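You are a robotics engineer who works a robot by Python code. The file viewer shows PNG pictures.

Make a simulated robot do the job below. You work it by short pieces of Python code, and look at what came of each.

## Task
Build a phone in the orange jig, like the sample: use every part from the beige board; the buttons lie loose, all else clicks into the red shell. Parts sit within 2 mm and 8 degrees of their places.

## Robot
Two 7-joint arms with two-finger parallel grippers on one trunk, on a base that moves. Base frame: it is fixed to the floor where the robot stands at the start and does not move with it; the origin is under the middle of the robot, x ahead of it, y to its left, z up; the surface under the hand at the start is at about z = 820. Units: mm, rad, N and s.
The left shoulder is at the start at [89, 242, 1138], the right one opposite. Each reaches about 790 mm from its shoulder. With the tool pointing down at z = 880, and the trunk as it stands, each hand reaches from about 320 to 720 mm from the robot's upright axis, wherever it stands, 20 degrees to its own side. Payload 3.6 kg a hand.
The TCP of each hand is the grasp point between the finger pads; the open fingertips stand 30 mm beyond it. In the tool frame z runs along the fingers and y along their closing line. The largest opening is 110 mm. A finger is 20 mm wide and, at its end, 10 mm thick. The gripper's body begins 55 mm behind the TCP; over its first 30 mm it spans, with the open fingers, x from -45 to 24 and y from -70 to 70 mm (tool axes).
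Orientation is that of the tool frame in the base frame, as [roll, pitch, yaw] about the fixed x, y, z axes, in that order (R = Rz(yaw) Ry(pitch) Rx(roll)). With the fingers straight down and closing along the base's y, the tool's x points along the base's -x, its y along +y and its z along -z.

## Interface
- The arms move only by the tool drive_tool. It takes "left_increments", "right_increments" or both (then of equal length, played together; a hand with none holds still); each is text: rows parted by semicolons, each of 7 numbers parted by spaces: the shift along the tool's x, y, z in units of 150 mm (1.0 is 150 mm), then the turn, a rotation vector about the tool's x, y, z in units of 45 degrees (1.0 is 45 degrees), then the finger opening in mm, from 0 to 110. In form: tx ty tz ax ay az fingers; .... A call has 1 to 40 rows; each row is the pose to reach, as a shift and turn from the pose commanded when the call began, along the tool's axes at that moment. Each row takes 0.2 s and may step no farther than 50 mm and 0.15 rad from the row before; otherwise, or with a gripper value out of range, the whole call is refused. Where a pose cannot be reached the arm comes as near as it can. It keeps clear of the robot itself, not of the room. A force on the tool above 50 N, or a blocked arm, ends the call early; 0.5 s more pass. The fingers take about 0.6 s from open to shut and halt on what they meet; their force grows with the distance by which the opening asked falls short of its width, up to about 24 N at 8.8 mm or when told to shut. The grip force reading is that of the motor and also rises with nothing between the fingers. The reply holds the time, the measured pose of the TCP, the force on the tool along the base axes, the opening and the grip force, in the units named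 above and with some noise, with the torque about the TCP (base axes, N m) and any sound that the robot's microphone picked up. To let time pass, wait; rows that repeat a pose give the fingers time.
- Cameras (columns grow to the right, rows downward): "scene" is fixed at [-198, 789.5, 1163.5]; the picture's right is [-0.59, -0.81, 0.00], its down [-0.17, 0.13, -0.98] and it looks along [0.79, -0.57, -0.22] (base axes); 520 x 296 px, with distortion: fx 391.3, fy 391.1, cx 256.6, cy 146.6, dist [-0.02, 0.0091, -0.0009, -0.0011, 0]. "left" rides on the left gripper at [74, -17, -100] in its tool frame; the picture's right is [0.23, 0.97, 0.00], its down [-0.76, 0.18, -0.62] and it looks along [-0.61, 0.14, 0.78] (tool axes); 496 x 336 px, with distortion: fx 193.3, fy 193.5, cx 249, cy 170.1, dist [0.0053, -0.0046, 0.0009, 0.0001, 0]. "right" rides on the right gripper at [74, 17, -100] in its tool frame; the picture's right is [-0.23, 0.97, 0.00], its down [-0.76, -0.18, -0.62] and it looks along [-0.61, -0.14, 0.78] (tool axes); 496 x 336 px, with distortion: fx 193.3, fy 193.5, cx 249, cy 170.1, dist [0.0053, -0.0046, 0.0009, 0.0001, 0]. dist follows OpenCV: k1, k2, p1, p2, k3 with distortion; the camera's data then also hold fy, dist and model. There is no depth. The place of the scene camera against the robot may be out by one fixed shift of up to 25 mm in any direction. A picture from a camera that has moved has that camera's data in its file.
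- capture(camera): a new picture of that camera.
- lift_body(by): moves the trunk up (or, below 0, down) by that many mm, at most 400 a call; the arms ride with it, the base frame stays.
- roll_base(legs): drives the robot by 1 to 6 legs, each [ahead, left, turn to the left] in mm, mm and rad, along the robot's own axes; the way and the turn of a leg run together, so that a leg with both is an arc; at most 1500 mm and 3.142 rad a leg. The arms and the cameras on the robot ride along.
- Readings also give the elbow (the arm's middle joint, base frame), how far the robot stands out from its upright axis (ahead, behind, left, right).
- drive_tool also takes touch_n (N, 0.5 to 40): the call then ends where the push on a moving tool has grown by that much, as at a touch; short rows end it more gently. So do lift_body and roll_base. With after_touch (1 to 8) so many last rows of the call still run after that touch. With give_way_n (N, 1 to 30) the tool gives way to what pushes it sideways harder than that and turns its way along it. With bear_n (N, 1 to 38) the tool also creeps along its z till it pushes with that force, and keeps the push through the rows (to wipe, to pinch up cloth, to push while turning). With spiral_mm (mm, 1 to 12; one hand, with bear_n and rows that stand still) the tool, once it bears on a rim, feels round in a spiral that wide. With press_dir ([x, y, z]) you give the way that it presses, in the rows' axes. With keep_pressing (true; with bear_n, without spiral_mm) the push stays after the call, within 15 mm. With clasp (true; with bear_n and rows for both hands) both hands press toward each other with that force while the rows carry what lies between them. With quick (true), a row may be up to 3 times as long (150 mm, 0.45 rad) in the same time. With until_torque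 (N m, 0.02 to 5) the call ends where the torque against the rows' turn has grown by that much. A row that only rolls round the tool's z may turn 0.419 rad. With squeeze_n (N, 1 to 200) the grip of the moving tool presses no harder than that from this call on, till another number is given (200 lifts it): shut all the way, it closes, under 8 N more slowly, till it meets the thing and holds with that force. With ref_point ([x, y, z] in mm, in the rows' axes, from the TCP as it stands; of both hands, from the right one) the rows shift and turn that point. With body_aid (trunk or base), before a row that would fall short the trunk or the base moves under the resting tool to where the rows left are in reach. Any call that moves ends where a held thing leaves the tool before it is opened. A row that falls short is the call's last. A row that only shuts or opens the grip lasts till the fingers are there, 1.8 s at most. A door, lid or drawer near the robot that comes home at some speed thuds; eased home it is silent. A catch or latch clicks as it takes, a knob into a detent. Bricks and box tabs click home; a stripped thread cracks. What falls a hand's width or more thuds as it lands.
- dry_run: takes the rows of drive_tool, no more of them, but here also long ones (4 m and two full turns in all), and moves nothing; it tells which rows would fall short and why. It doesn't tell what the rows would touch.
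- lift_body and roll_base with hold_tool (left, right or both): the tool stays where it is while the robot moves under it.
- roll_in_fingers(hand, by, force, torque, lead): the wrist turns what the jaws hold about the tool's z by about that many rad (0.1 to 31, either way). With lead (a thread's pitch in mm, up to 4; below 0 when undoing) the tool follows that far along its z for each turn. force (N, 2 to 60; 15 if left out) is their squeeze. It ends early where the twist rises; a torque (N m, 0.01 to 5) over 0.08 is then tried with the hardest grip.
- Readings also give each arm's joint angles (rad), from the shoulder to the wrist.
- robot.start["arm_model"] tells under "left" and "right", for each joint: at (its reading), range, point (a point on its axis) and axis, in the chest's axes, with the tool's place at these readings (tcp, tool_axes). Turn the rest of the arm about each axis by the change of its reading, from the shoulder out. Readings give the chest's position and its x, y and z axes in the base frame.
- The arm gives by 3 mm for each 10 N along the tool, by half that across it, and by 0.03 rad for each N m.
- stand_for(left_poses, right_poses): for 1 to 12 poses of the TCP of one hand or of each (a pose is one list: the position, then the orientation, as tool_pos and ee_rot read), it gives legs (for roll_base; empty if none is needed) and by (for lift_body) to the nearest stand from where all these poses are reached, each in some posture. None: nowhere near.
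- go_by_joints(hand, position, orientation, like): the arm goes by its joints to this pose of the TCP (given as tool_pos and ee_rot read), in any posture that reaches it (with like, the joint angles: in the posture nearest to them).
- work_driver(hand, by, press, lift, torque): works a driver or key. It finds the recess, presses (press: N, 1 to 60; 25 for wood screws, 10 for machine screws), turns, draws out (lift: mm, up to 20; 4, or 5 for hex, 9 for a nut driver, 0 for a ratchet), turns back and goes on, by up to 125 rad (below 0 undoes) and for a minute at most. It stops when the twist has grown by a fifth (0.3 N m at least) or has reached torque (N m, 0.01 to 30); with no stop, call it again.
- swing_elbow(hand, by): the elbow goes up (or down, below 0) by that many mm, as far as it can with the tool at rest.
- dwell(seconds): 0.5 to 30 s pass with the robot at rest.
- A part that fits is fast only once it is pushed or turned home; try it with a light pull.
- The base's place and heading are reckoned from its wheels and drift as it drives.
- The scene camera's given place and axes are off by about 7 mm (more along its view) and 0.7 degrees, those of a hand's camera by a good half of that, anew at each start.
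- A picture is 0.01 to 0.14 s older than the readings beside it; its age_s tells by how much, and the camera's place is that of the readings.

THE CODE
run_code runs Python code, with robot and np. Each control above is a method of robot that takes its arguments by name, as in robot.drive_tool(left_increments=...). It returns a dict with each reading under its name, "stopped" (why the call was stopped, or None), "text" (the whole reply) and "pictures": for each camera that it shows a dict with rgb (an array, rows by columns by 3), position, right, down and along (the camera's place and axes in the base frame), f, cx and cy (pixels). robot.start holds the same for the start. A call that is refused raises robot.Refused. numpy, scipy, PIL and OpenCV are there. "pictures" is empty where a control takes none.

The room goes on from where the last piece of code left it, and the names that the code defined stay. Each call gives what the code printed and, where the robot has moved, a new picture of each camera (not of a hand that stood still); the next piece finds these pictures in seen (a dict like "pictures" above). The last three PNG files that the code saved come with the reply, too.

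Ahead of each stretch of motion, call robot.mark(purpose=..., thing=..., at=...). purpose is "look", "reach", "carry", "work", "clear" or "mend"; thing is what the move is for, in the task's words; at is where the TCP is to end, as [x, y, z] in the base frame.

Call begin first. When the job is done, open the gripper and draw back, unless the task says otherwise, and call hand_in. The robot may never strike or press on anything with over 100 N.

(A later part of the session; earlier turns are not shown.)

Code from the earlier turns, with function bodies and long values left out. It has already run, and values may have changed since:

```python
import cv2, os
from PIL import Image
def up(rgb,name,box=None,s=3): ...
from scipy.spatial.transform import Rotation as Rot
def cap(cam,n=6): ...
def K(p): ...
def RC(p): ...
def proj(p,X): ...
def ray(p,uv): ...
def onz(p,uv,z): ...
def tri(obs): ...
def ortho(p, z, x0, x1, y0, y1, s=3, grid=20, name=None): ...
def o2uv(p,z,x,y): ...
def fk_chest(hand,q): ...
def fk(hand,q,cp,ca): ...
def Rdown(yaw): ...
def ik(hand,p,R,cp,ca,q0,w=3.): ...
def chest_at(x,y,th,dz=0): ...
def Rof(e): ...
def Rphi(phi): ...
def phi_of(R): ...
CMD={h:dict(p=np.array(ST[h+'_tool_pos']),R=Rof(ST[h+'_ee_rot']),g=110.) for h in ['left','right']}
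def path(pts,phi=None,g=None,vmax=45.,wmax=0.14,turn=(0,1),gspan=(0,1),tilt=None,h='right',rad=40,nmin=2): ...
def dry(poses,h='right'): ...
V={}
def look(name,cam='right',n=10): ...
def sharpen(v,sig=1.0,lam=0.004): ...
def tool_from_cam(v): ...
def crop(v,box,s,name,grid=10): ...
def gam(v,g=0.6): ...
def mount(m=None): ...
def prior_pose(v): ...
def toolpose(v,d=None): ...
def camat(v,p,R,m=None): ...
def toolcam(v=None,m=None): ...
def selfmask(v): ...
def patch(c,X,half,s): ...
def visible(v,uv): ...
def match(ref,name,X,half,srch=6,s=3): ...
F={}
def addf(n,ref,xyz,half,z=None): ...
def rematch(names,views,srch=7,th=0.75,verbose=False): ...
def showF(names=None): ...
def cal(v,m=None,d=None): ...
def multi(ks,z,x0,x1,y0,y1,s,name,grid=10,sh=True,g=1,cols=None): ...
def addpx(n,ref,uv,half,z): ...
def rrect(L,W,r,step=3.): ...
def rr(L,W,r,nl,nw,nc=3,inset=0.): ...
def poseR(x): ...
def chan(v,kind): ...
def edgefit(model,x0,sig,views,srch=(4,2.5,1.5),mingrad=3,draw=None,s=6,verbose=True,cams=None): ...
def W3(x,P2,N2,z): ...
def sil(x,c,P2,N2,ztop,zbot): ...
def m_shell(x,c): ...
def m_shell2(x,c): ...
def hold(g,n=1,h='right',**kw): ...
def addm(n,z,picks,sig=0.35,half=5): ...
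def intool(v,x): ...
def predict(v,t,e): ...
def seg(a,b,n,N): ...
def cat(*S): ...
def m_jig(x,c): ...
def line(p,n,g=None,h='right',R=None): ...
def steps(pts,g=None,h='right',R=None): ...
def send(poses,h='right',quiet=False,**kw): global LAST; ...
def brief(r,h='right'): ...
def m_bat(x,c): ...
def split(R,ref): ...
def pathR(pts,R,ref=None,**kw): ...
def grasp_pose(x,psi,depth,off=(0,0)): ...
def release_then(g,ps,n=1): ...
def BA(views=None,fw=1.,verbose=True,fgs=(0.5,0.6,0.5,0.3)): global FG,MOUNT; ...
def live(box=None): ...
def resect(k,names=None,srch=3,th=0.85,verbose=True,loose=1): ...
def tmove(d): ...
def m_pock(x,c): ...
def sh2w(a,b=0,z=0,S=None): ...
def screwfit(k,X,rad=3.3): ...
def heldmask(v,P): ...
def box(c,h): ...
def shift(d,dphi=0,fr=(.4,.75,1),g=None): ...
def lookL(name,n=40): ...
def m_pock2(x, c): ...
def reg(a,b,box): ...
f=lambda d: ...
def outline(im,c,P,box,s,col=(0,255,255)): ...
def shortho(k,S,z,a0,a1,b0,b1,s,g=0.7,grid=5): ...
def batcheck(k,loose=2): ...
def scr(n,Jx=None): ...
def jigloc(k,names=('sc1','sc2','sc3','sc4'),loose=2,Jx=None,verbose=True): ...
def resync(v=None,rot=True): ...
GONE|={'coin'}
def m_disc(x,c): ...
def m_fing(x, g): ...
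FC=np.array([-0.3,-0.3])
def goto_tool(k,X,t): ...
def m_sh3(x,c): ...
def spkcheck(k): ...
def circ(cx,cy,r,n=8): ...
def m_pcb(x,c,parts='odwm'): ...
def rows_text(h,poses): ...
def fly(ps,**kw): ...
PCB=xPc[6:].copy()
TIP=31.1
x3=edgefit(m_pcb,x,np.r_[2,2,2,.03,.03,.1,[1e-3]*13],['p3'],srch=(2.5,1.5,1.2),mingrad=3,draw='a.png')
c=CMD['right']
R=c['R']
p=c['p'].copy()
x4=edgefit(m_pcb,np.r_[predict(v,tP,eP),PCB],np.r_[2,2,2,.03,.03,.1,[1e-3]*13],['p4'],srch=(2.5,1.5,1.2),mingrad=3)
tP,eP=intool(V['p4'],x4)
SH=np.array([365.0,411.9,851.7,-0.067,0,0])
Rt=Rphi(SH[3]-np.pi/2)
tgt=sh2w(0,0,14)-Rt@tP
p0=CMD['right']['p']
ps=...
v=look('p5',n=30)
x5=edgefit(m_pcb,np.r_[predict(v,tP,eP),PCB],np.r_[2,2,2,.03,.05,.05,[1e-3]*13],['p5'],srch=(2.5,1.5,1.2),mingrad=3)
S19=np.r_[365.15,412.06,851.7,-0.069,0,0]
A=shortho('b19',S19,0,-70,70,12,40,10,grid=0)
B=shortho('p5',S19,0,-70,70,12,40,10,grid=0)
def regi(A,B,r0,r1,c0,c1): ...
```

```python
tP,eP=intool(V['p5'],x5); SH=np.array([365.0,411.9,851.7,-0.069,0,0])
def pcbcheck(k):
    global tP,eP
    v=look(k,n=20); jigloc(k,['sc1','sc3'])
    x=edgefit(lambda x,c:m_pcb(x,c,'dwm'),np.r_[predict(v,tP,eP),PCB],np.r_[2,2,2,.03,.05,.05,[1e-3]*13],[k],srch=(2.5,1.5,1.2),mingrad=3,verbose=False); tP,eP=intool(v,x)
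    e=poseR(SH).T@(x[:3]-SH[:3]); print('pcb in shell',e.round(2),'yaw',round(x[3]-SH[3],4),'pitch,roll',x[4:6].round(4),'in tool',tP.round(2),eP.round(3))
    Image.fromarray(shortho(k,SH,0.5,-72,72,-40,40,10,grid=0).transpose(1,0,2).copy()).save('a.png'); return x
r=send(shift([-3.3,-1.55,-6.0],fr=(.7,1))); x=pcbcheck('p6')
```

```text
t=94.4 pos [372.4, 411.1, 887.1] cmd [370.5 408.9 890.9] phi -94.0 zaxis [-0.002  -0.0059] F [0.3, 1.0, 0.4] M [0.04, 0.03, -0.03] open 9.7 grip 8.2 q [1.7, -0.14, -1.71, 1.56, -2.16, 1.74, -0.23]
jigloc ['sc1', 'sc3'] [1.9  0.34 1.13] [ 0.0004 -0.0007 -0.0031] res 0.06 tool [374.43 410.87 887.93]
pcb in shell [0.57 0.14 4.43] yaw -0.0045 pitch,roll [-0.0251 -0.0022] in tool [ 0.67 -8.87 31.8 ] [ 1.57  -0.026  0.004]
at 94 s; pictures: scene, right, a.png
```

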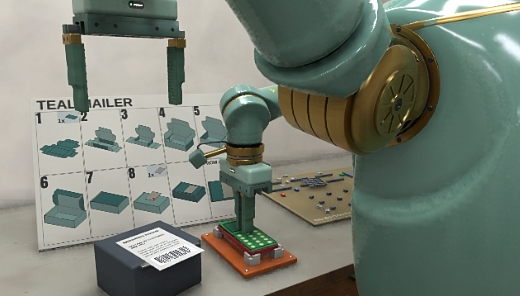

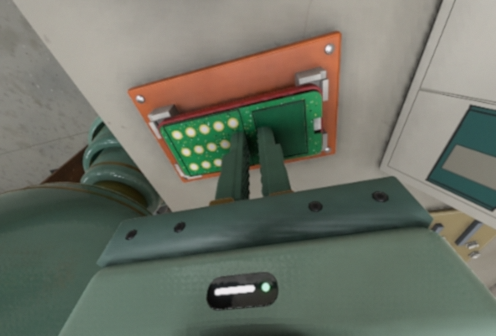

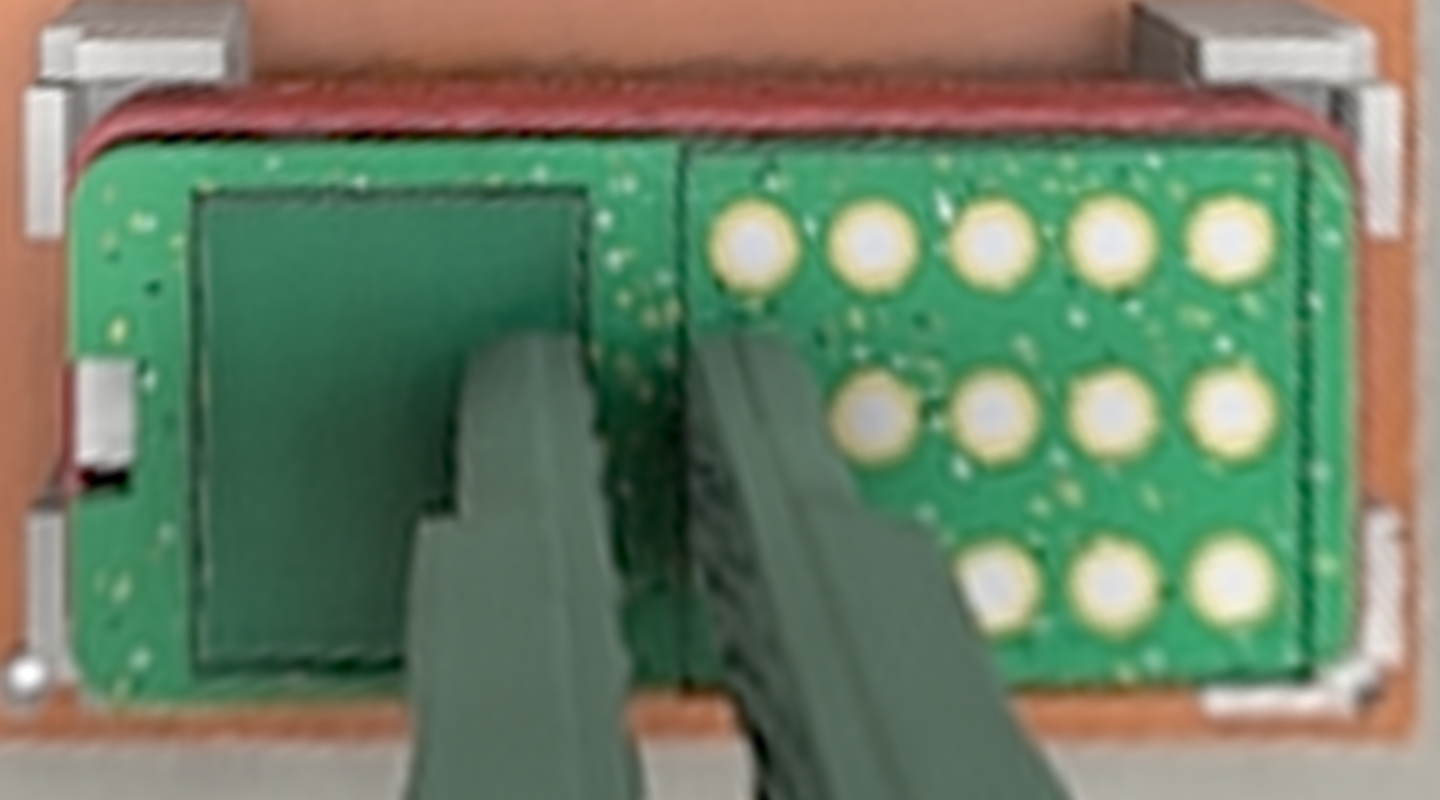

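```python
robot.mark(purpose="work",thing="circuit board",at=[373.8,411,883.5])
c=CMD['right']; p=c['p']+[-0.5,-0.2,0]; R=Rot.from_euler('z',0.004).as_matrix()@c['R']
r=send([(p+[0,0,-z],R,c['g']) for z in np.arange(0.5,11,1.0)],touch_n=4); x=pcbcheck('p7')
```

```text
t=96.2 pos [372.2, 411.2, 884.0] cmd [370.  408.7 884. ] phi -94.0 zaxis [-0.002  -0.0059] F [0.1, -0.3, -1.3] M [-0.01, -0.03, 0.0] open 9.7 grip 8.7 q [1.7, -0.14, -1.71, 1.56, -2.16, 1.74, -0.22]
    ['heard: snap', "stopped in row 6 (right hand): the force on the tool changed by as much as was asked; the commanded pose now lies on the row's line, as far along as the tool got"]
jigloc ['sc1', 'sc3'] [1.64 0.64 1.06] [ 0.0004 -0.0005 -0.0027] res 0.05 tool [373.62 410.6  885.48]
pcb in shell [-0.22  0.14  2.29] yaw -0.0036 pitch,roll [-0.0009 -0.0202] in tool [ 0.98 -8.89 31.5 ] [ 1.57  -0.002 -0.015]
at 96 s; pictures: scene, a.png
```

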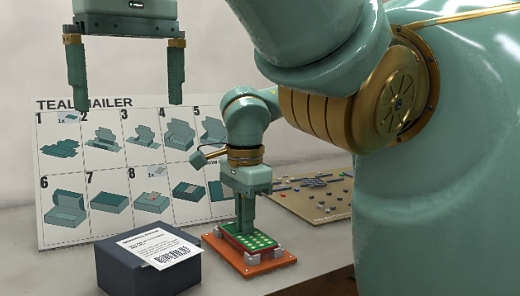

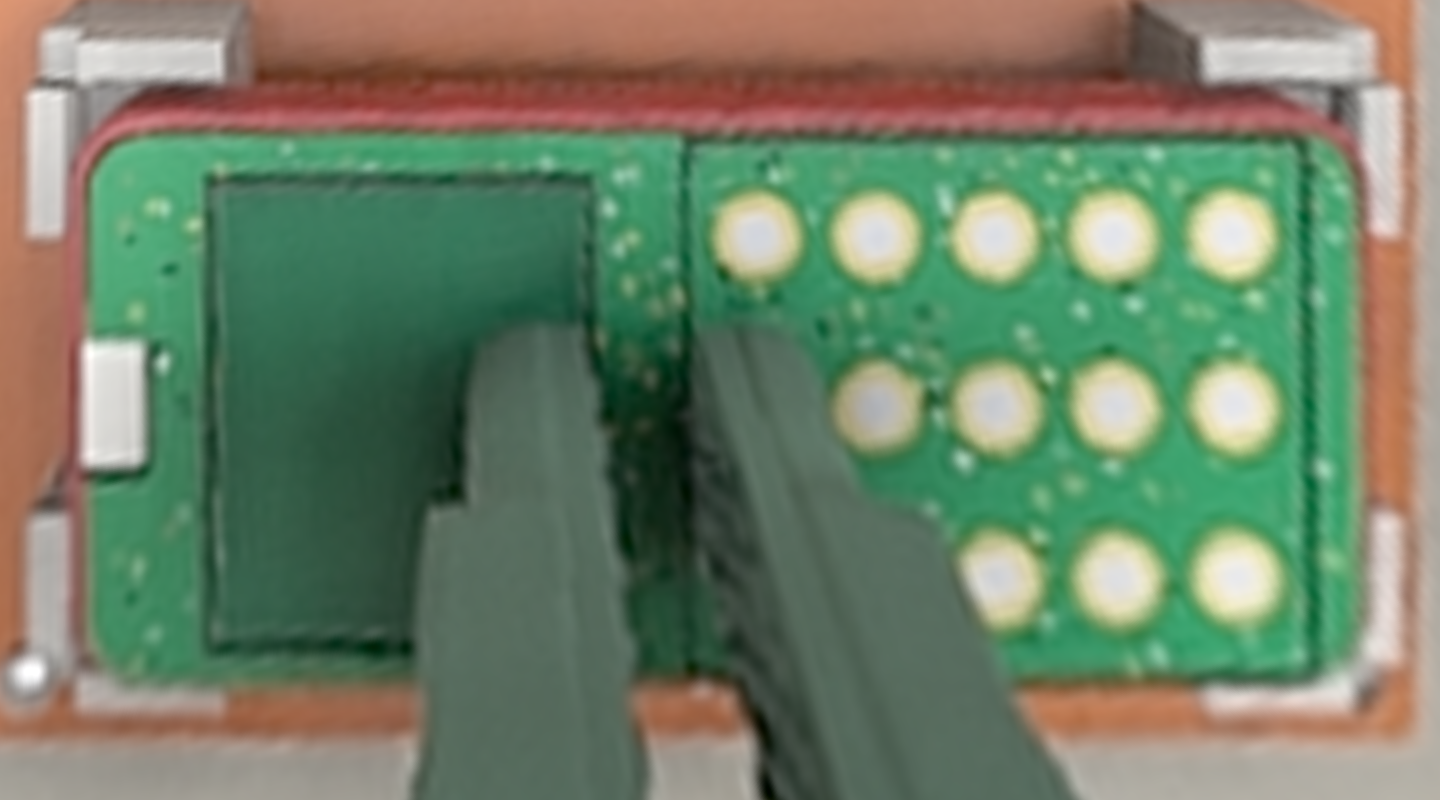

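```python
va=V['p7']; Sa=cap('scene',30)
c=CMD['right']; p=c['p'].copy()
r=send(steps([p+[0,0,-z] for z in np.arange(0.6,8,0.9)]),touch_n=10); x=pcbcheck('p8'); Sc=cap('scene',30)
print('torch block',reg(va,V['p8'],(308,112,332,140)),'rim',reg(va,V['p8'],(215,98,275,112)),'screw',reg(va,V['p8'],(318,38,340,60)))
Image.fromarray(np.hstack([crop(s_,(200,210,300,280),7.5,None,grid=10) for s_ in (Sa,Sc)])).save('b.png')
```

```text
t=98.2 pos [372.3, 412.2, 884.7] cmd [370.  408.7 884.7] phi -93.9 zaxis [-0.0007 -0.005 ] F [0.6, 0.0, 2.2] M [0.01, -0.01, 0.02] open 9.7 grip 8.3 q [1.7, -0.14, -1.72, 1.55, -2.16, 1.73, -0.22]
    ["stopped in row 8 (right hand): the force on the tool changed by as much as was asked; the commanded pose now lies on the row's line, as far along as the tool got"]
jigloc ['sc1', 'sc3'] [1.95 0.28 0.92] [ 0.0003 -0.0007 -0.0035] res 0.05 tool [373.75 411.37 884.54]
pcb in shell [-0.09  1.    1.62] yaw -0.0047 pitch,roll [0.0007 0.004 ] in tool [ 1.04 -8.88 31.22] [1.569 0.002 0.008]
torch block (0.992, array([0.07, 1.06], dtype=float32)) rim (0.855, array([0.25, 0.35], dtype=float32)) screw (0.979, array([0.1 , 1.54], dtype=float32))
at 98 s; pictures: scene, a.png, b.png
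```

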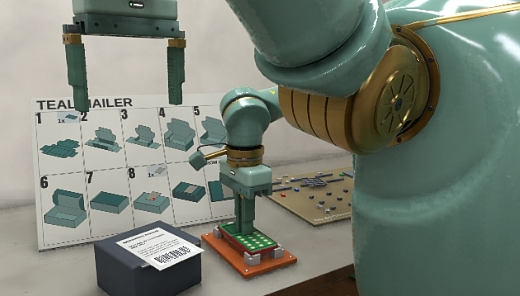

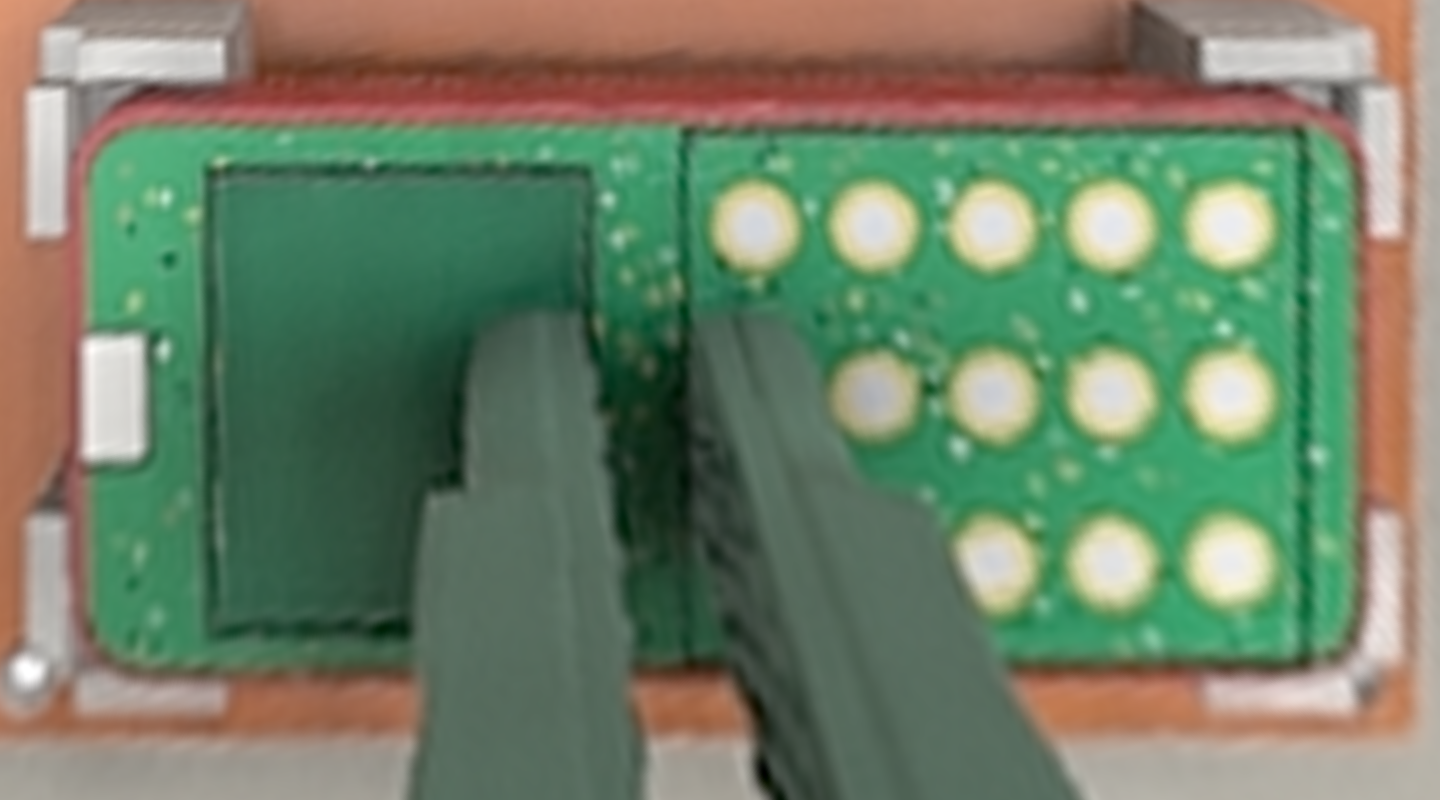

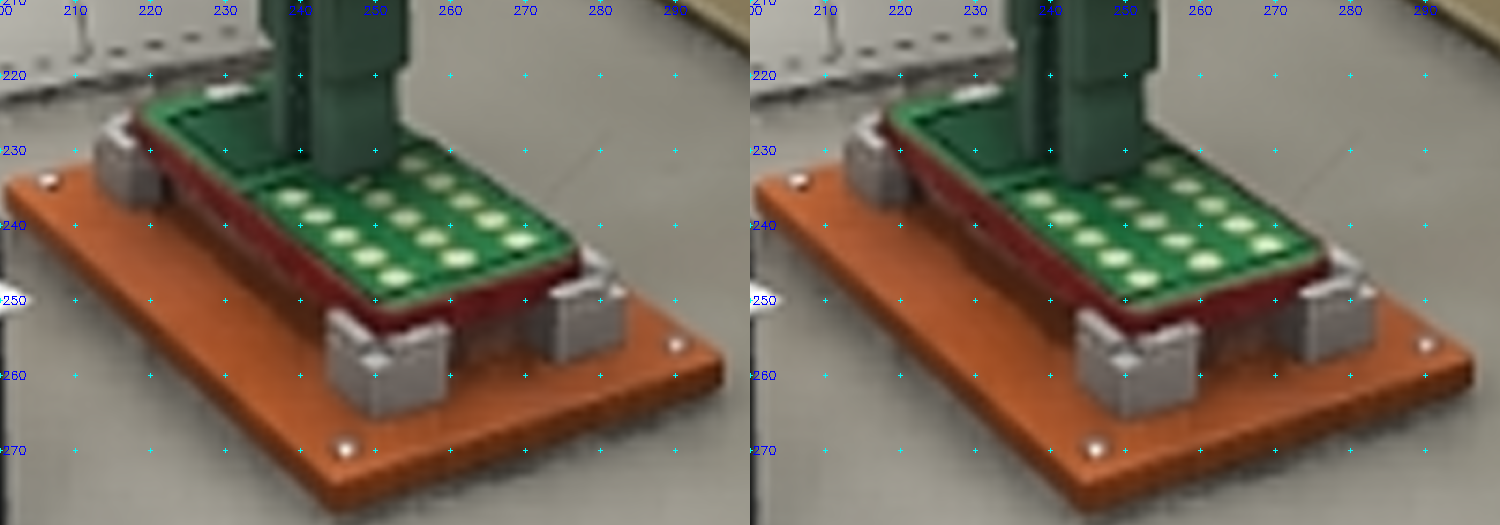

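```python
va=V['p8']; c=CMD['right']; p=c['p'].copy()
r=send(steps([p+[0,0,1.3],p+[0,0,2.6]])); x=pcbcheck('p9')
print('torch block',reg(va,V['p9'],(308,112,332,140)),'pcb',reg(va,V['p9'],(175,120,228,175)),'pcb2',reg(va,V['p9'],(280,100,312,160)),'rim',reg(va,V['p9'],(215,98,275,112)),'screw',reg(va,V['p9'],(316,36,342,62)))
Sd=cap('scene',30); Image.fromarray(np.hstack([crop(s_,(200,210,300,280),7.5,None,grid=10) for s_ in (Sc,Sd)])).save('b.png')
```

```text
t=99.6 pos [371.3, 410.8, 887.1] cmd [371.3 410.8 887.1] phi -93.9 zaxis [ 0.0002 -0.006 ] F [0.4, -0.1, -0.2] M [0.03, 0.0, -0.01] open 6.3 grip 0.0 q [1.7, -0.14, -1.71, 1.56, -2.16, 1.74, -0.22]
    ['stopped in row 2 (right hand): the held thing left the tool; the commanded pose is now the measured one']
jigloc ['sc1', 'sc3'] [0.98 0.24 0.65] [ 0.0002 -0.0004 -0.0027] res 0.03 tool [372.77 410.88 888.26]
pcb in shell [-0.39  1.02  1.79] yaw -0.0027 pitch,roll [-0.0015  0.0013] in tool [ 1.68 -8.25 34.75] [ 1.571 -0.001  0.007]
torch block (0.987, array([-0.42, -3.06], dtype=float32)) pcb (0.989, array([ 1.34, -2.98], dtype=float32)) pcb2 (0.943, array([-0.35, -2.8 ], dtype=float32)) rim (0.965, array([ 0.72, -2.71], dtype=float32)) screw (0.955, array([-0.18, -2.08], dtype=float32))
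at 100 s; pictures: scene, right, a.png, b.png
```

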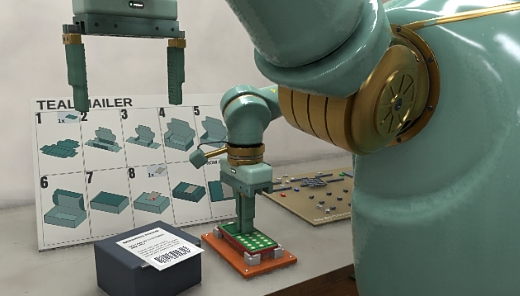

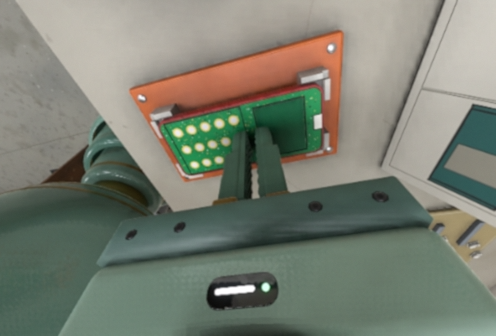

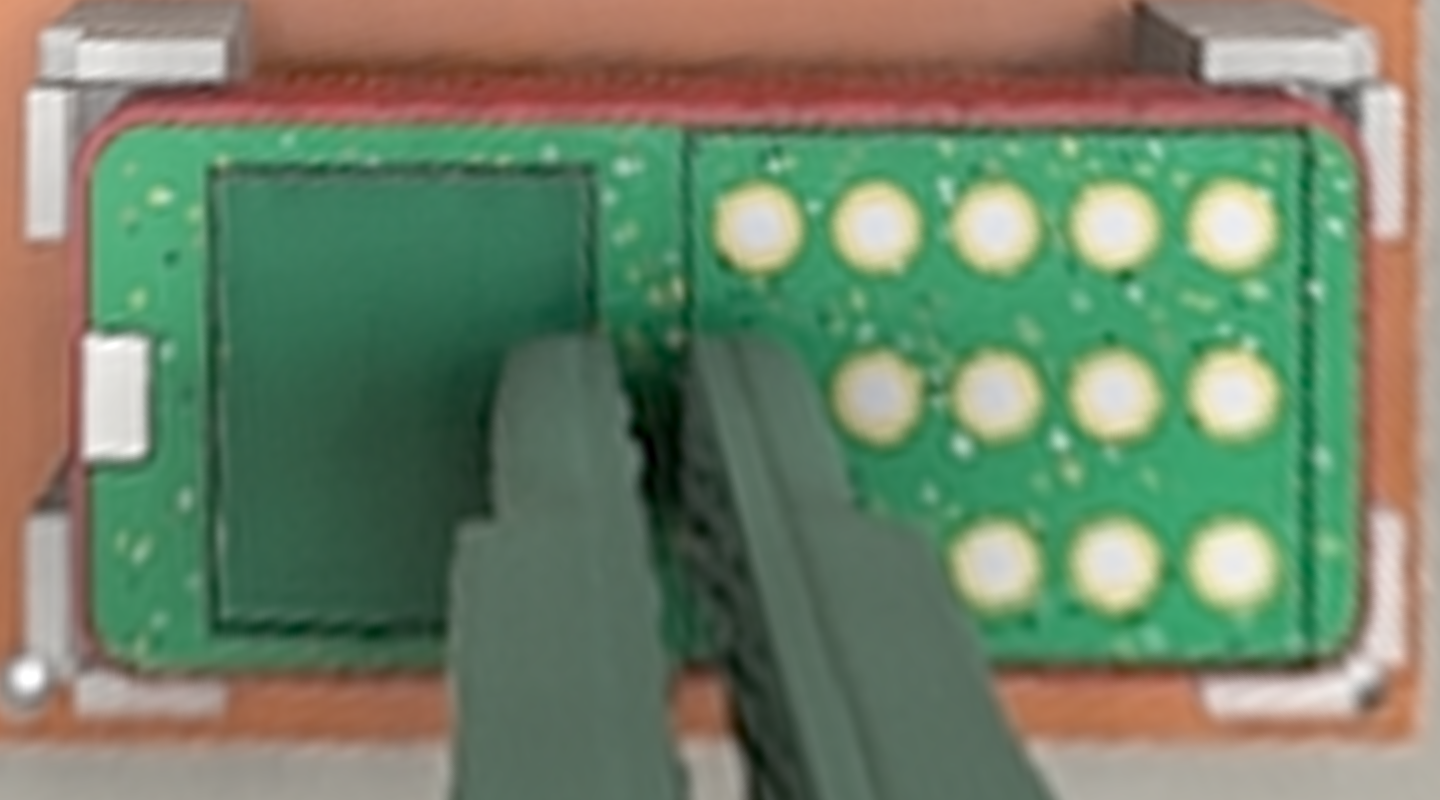

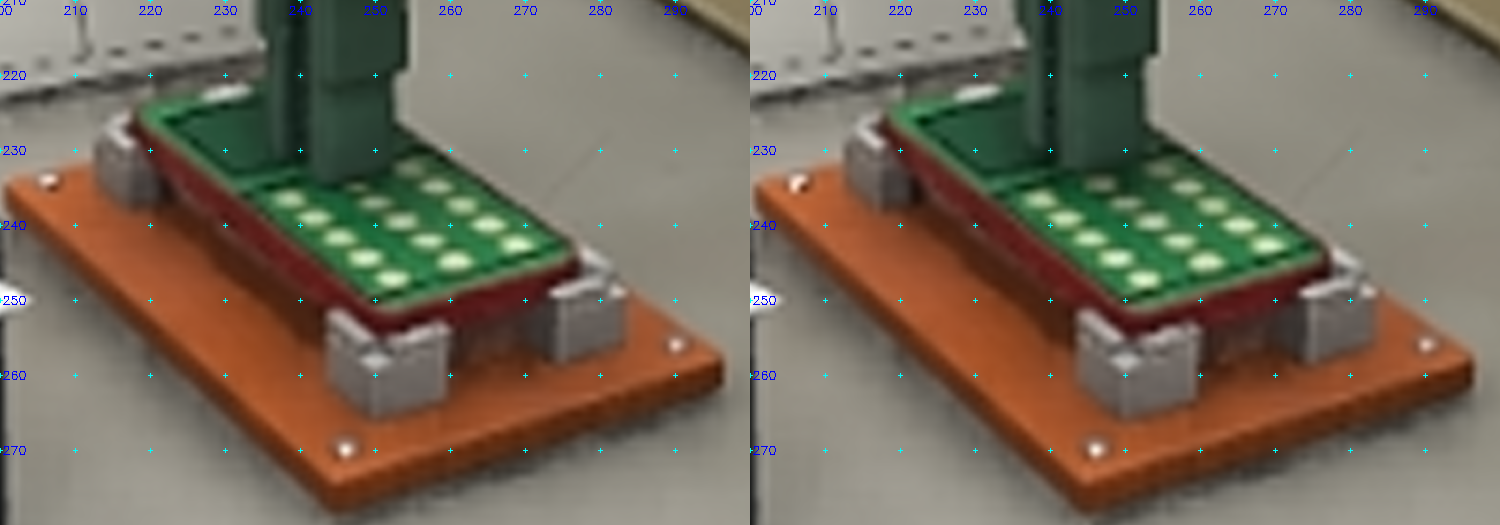

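```python
XPCB=x[:6].copy(); print(XPCB)
showF(['d1','d2','d3'])
d1,d2,d3=[F[n]['X'] for n in('d1','d2','d3')]
ey=(d1-d3); ex=(d2-d3); n=np.cross(ex,ey); n/=np.linalg.norm(n); ex/=np.linalg.norm(ex); print(np.linalg.norm(d1-d3),np.linalg.norm(d2-d3),n)
xD=np.r_[(d1+d2)/2,Rot.from_matrix(np.c_[ex,np.cross(n,ex),n]).as_euler('ZYX')]; print(xD)
def m_disp(x,c,parts='s'):
    out=[]; P2,N2=rr(x[6],x[7],1.5,10,8,0); out.append((*W3(x,P2,N2,0),'b',-1))
    return out
xD=edgefit(m_disp,np.r_[xD,36,29],[3,3,3,.1,.1,.1,3,3],['a1','a2','a3','b1','b3'],srch=(2,1.5,1.2),mingrad=4,draw='b.png')
ks=['a1','a2','a3','b1','p1','r1']
ims=[shortho(k,xD,0,-30,30,-27,27,8,g=0.7,grid=5) for k in ks]
Image.fromarray(np.vstack([np.hstack(ims[:3]),np.hstack(ims[3:])])).save('a.png')
for k in ks: print(k,(poseR(xD).T@(cal(k)['position']-xD[:3])).round())
```

```text
[364.68293243 412.94629636 853.4924613   -0.07174089  -0.00146826   0.00133308]
d1 [390.2   0.5 835.1] [0.3 0.5 2.5] ['a1', 'r0', 'r1']
d2 [401.3 -48.  830.5] [0.3 0.4 0.8] ['a1', 'r0', 'r1', 'a2', 'L0', 'a3', 'b1']
d3 [371.2 -24.3 840.5] [0.3 0.5 0.9] ['a1', 'a2', 'L0', 'a3']
31.70679219794825 39.54023323821613 [ 0.29860374 -0.02211236  0.95412098]
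[395.72914176 -23.75249039 832.84019196  -0.66655738   0.25465206  -0.16803218]
x [395.476, -22.277, 834.583, -0.647, 0.25, -0.036, 38.122, 30.297] 
   sd [0.048, 0.08, 0.08, 0.004, 0.004, 0.005, 0.194, 0.118] n 161 rms 0.37
a1 [-104.   72.  258.]
a2 [-153.   63.  167.]
a3 [-137.   73.  110.]
b1 [-182.  138.  105.]
p1 [143.  66. 193.]
r1 [-130.   27.  397.]
at 100 s; pictures: b.png, a.png
```

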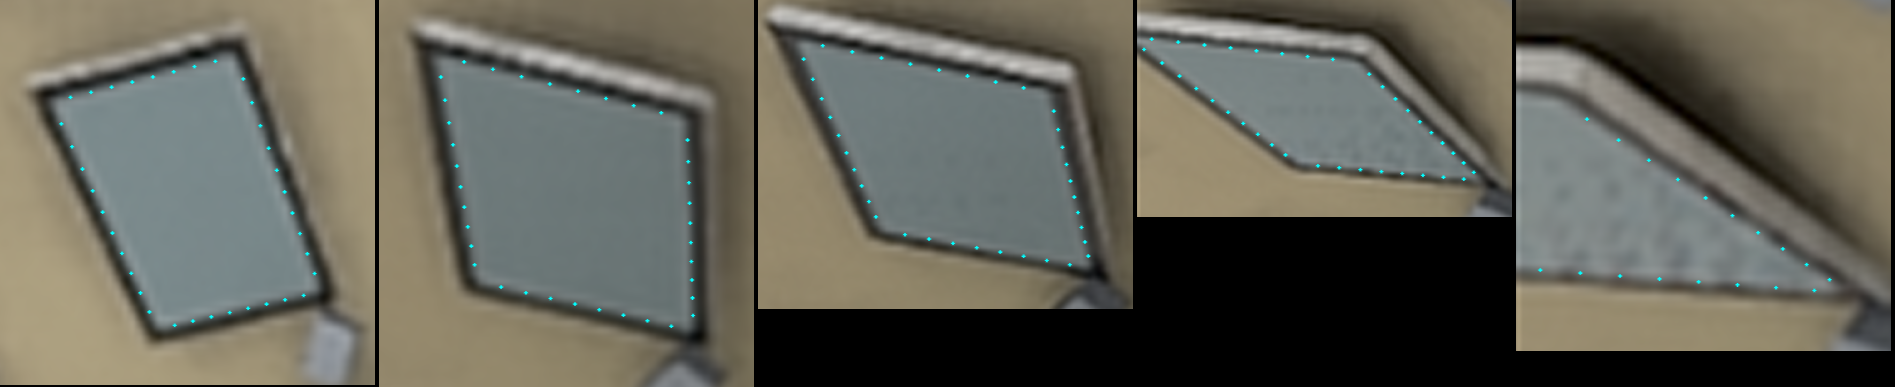

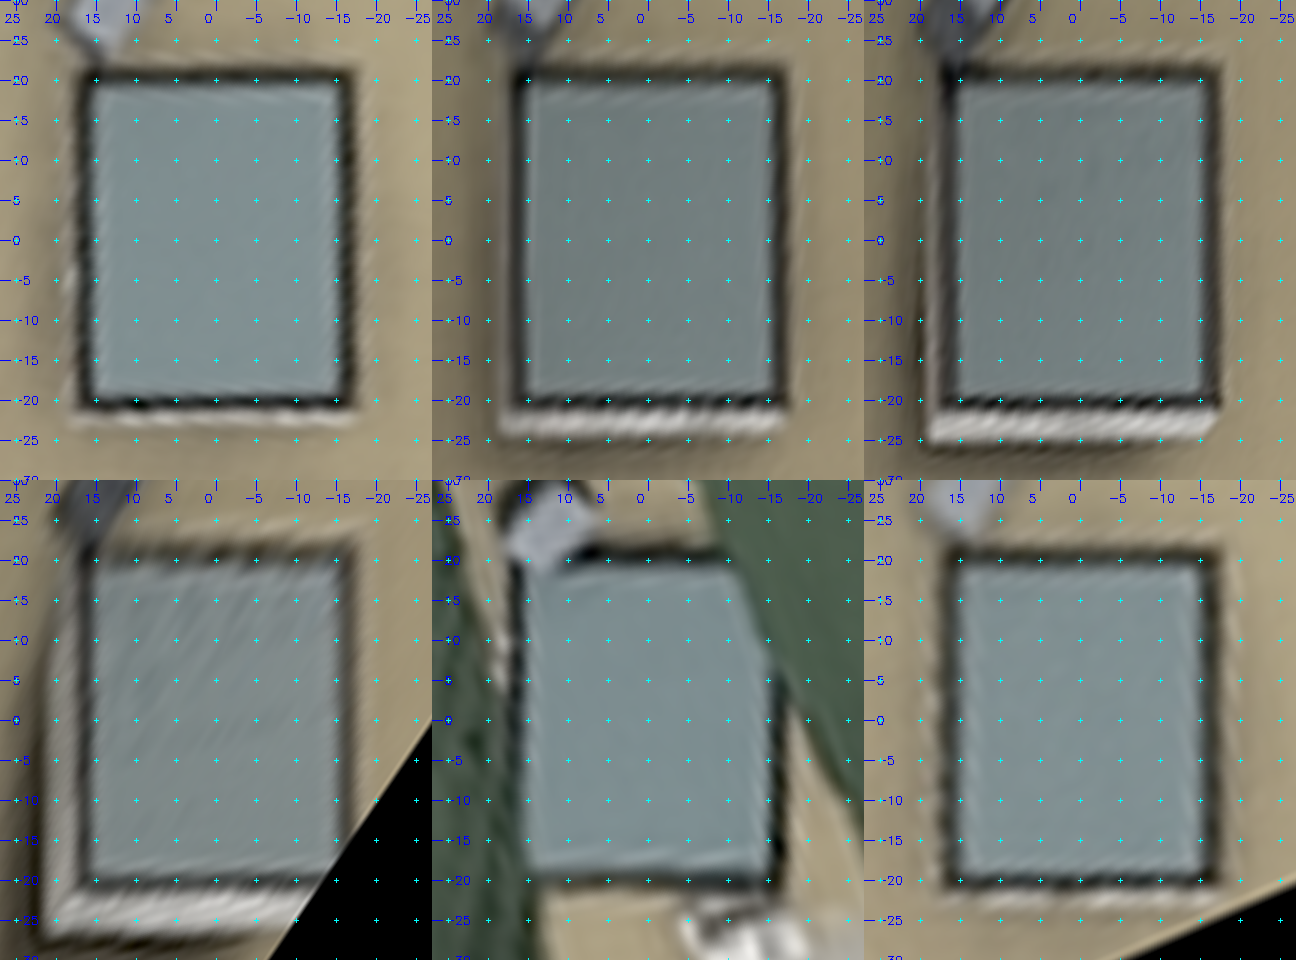

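```python
resync(V['p9'],rot=False)
def grasp_pose(x,psi,depth,off=(0,0)):
    Rp=poseR(x); Rg=Rp@Rphi(psi); return x[:3]+Rp@np.array([off[0],off[1],0])-Rg@np.r_[FC,TIP-depth], Rg
pg,Rg=grasp_pose(xD,0,1.7); pre=pg-Rg[:,2]*30; print(pg,pre); p0=CMD['right']['p']
GONE|={'dot%d'%i for i in range(6)}
robot.mark(purpose="reach",thing="display",at=pre.round().tolist())
ps=pathR([(p0[0],p0[1],930),(pre[0],pre[1]+30,932),pre],Rg,ref=-0.6,g=46,turn=(.1,.9),gspan=(.1,.6),rad=40)
r=fly(ps); v=look('d1',n=30); resect('d1',live((-300,300)),loose=2,srch=4)
x=edgefit(m_disp,xD,[3,3,3,.1,.1,.1,3,3],['d1','a1','a2','a3','b1'],srch=(2.5,1.5,1.2),mingrad=4); xD=x; print(intool(v,x))
up(sharpen(v,0.8,0.01)['rgb'],'a.png',(0,0,496,230),3.1)
Image.fromarray(shortho('d1',xD,0,-30,30,-27,27,14,g=0.7,grid=5)).save('b.png')
```

```text
[401.87206181 -25.40655537 863.11084912] [408.45284697 -29.02425876 892.15573661]
t=102.5 pos [404.9, -30.7, 893.1] cmd [408.5 -29.  892.2] phi -37.6 zaxis [-0.2186  0.1198] F [0.1, -0.9, -0.1] M [0.0, -0.01, 0.0] open 46.4 grip 0.0 q [1.88, 1.32, -1.92, 2.12, -1.92, 1.68, -2.13]
resect d1 6 [ 0.48  0.13 -0.54] [ 0.0003 -0.0002  0.0002] rms 0.34 tool [405.5  -30.4  892.17]
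x [395.443, -22.338, 834.53, -0.648, 0.256, -0.036, 38.412, 30.351] 
   sd [0.042, 0.062, 0.076, 0.004, 0.004, 0.005, 0.162, 0.094] n 179 rms 0.39
(array([-1.75516867,  2.49886286, 58.9824232 ]), array([0.00770557, 0.00602397, 0.00055485]))
at 103 s; pictures: scene, right, a.png, b.png
```

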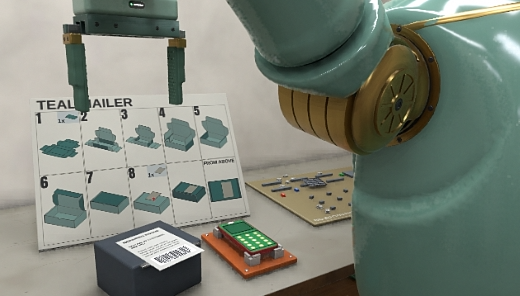

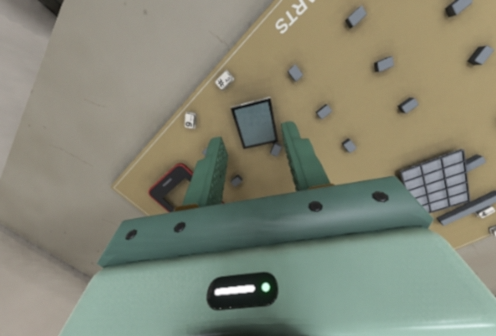

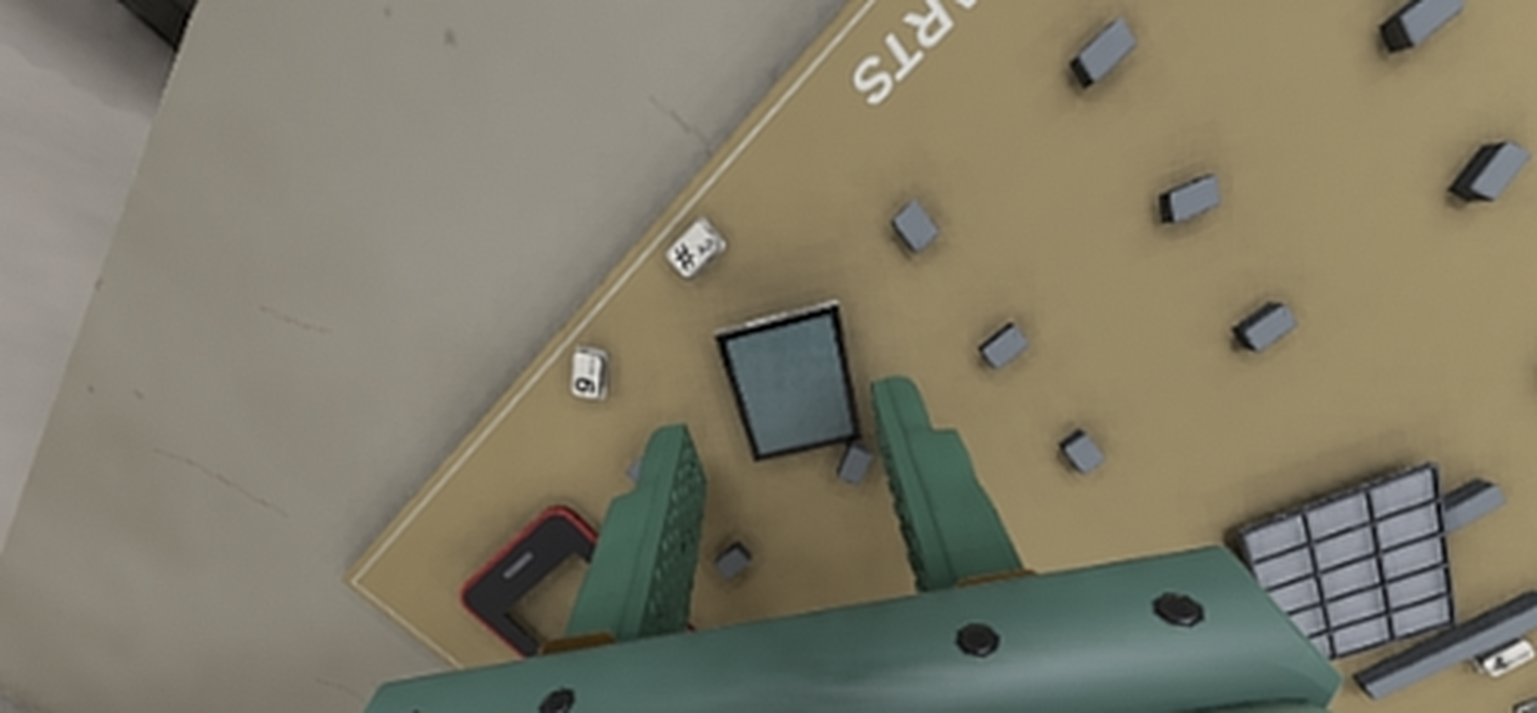

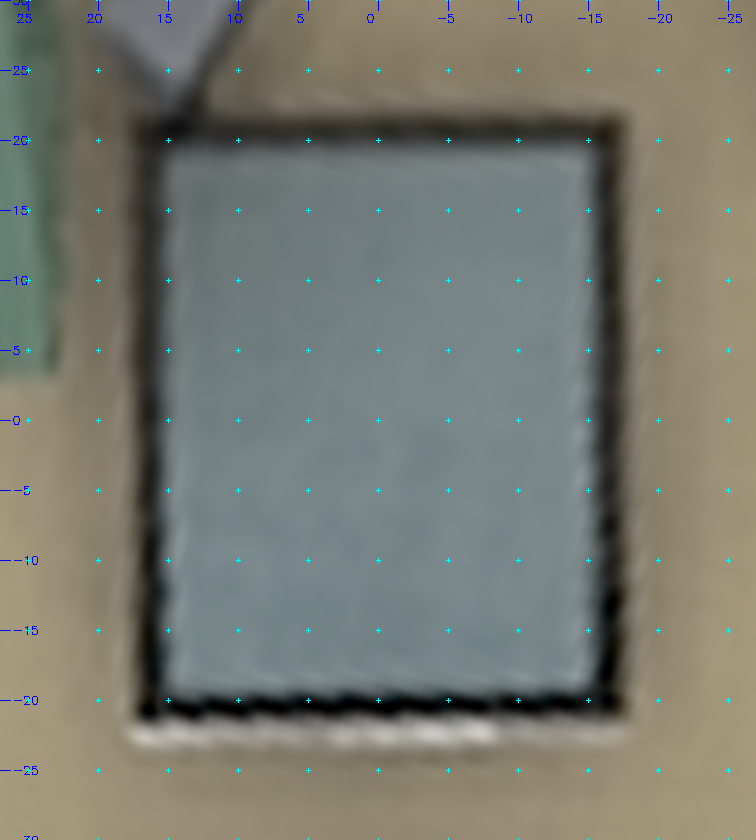

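```python
def turn_tool(e):
    """small extra rotation so that the tool matches a part seen at euler e (tool-relative)"""
    c=CMD['right']; M=np.diag([-1,1,-1.]); return c['R']@M@Rot.from_euler('ZYX',e).as_matrix()@M
resync(V['d1'],rot=False); d=goto_tool('d1',xD[:3],[*FC,TIP-1.9]); c=CMD['right']; R=turn_tool([0.0077,0.005,0])
robot.mark(purpose="reach",thing="display",at=(c['p']+d).round().tolist())
z=R[:,2]; p=c['p']+d
r=send([(p-z*19,R,44),(p-z*8,R,43),(p-z*2.5,R,43),(p-z*0.3,R,43)]); v=look('d2',n=25); resect('d2',live((-300,300)),loose=2)
x=edgefit(m_disp,xD,[1,1,.4,.02,.01,.01,.05,.05],['d2'],srch=(2,1.2),mingrad=4); print(intool(v,x))
```

```text
t=103.7 pos [402.5, -22.7, 863.8] cmd [401.9 -25.5 863.2] phi -37.0 zaxis [-0.2237  0.1155] F [-0.2, -0.1, 0.2] M [-0.03, -0.02, 0.02] open 43.4 grip 0.0 q [1.81, 1.29, -1.94, 2.12, -1.94, 1.59, -2.08]
resect d2 4 [ 0.41 -0.43 -0.55] [ 0.0001 -0.0007 -0.001 ] rms 0.4 tool [402.35 -23.99 864.11]
x [395.32, -22.296, 834.632, -0.643, 0.248, -0.037, 38.423, 30.346] 
   sd [0.073, 0.102, 0.32, 0.005, 0.006, 0.009, 0.049, 0.047] n 36 rms 0.31
(array([-0.88338215, -1.62935311, 30.29572231]), array([ 0.00375527, -0.00236698,  0.00372368]))
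at 104 s; pictures: scene, right
```

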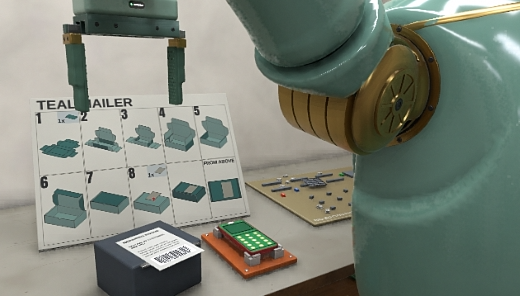

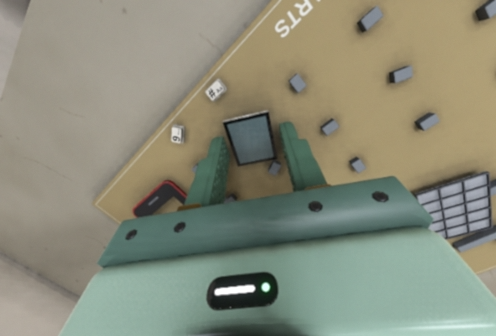

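```python
t=intool(v,x)[0]; tgt=tmove(t-np.r_[FC,TIP-1.9]); r=send(steps([tgt]))
v=look('d3',n=25); resect('d3',live((-300,300)),loose=2)
x=edgefit(m_disp,xD,[1,1,.4,.02,.01,.01,.05,.05],['d3'],srch=(2,1.2),mingrad=4,verbose=False); t=intool(v,x)[0]; print(t)
if 1.35<TIP-t[2]<2.9:
    r=hold(32.5,n=2); v=look('d4',n=25); resect('d4',live((-300,300)),loose=2)
    x=edgefit(m_disp,xD,[1.5,1.5,.4,.03,.03,.03,.05,.05],['d4'],srch=(2.5,1.2),mingrad=4,verbose=False); tD,eD=intool(v,x); print(tD,eD)
    crop(gam(sharpen(v,0.8,0.006),0.7),(200,100,305,175),13,'a.png',grid=5)
```

```text
t=104.2 pos [400.6, -25.1, 864.5] cmd [401.3 -26.7 862. ] phi -37.2 zaxis [-0.2203  0.1186] F [0.2, -0.3, 0.2] M [0.01, 0.01, 0.01] open 43.4 grip 0.1 q [1.81, 1.29, -1.94, 2.12, -1.95, 1.59, -2.08]
resect d3 4 [ 0.8  -0.21 -0.5 ] [ 0.0005 -0.0007 -0.0003] rms 0.54 tool [401.38 -25.62 864.41]
[-0.90145643  0.06633264 30.47647028]
at 104 s; pictures: scene
```

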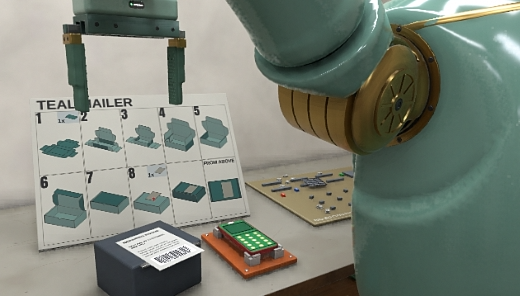

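```python
tgt=tmove([0,0,t[2]-(TIP-1.9)]); r=send(steps([tgt]))
v=look('d3',n=25); resect('d3',live((-300,300)),loose=2)
x=edgefit(m_disp,xD,[1,1,.4,.02,.01,.01,.05,.05],['d3'],srch=(2,1.2),mingrad=4,verbose=False); t=intool(v,x)[0]; print(t)
if 1.35<TIP-t[2]<3.2:
    r=hold(32.5,n=2); v=look('d4',n=25); resect('d4',live((-300,300)),loose=2)
    x=edgefit(m_disp,xD,[1.5,1.5,.4,.03,.03,.03,.05,.05],['d4'],srch=(2.5,1.2),mingrad=4,verbose=False); tD,eD=intool(v,x); print(tD,eD)
    crop(gam(sharpen(v,0.8,0.006),0.7),(200,100,305,175),13,'a.png',grid=5)
```

```text
t=104.7 pos [399.1, -25.7, 864.0] cmd [401.  -26.6 860.8] phi -37.2 zaxis [-0.2203  0.1186] F [-0.6, -0.4, -0.7] M [0.01, 0.03, 0.03] open 43.4 grip 0.0 q [1.8, 1.3, -1.94, 2.12, -1.95, 1.58, -2.08]
resect d3 4 [ 1.48  0.47 -0.83] [ 0.0007 -0.0006 -0.0008] rms 0.21 tool [400.29 -25.85 863.02]
[-1.25993623  0.87583109 28.84167885]
t=105.5 pos [399.0, -24.7, 863.3] cmd [401.  -26.6 860.8] phi -36.9 zaxis [-0.2239  0.1151] F [-1.5, 0.6, -0.1] M [0.02, 0.04, 0.01] open 35.5 grip 7.1 q [1.8, 1.3, -1.94, 2.12, -1.95, 1.58, -2.08]
    ['right_mean force: [-0.81, 0.56, -0.06]']
resect d4 3 [ 0.99 -0.19  0.22] [ 0.0001 -0.0003 -0.0026] rms 0.16 tool [400.29 -25.37 863.47]
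[-2.35407926 -0.18440263 29.08601782] [ 0.02090164 -0.05415369 -0.04478103]
at 106 s; pictures: scene, right, a.png
```

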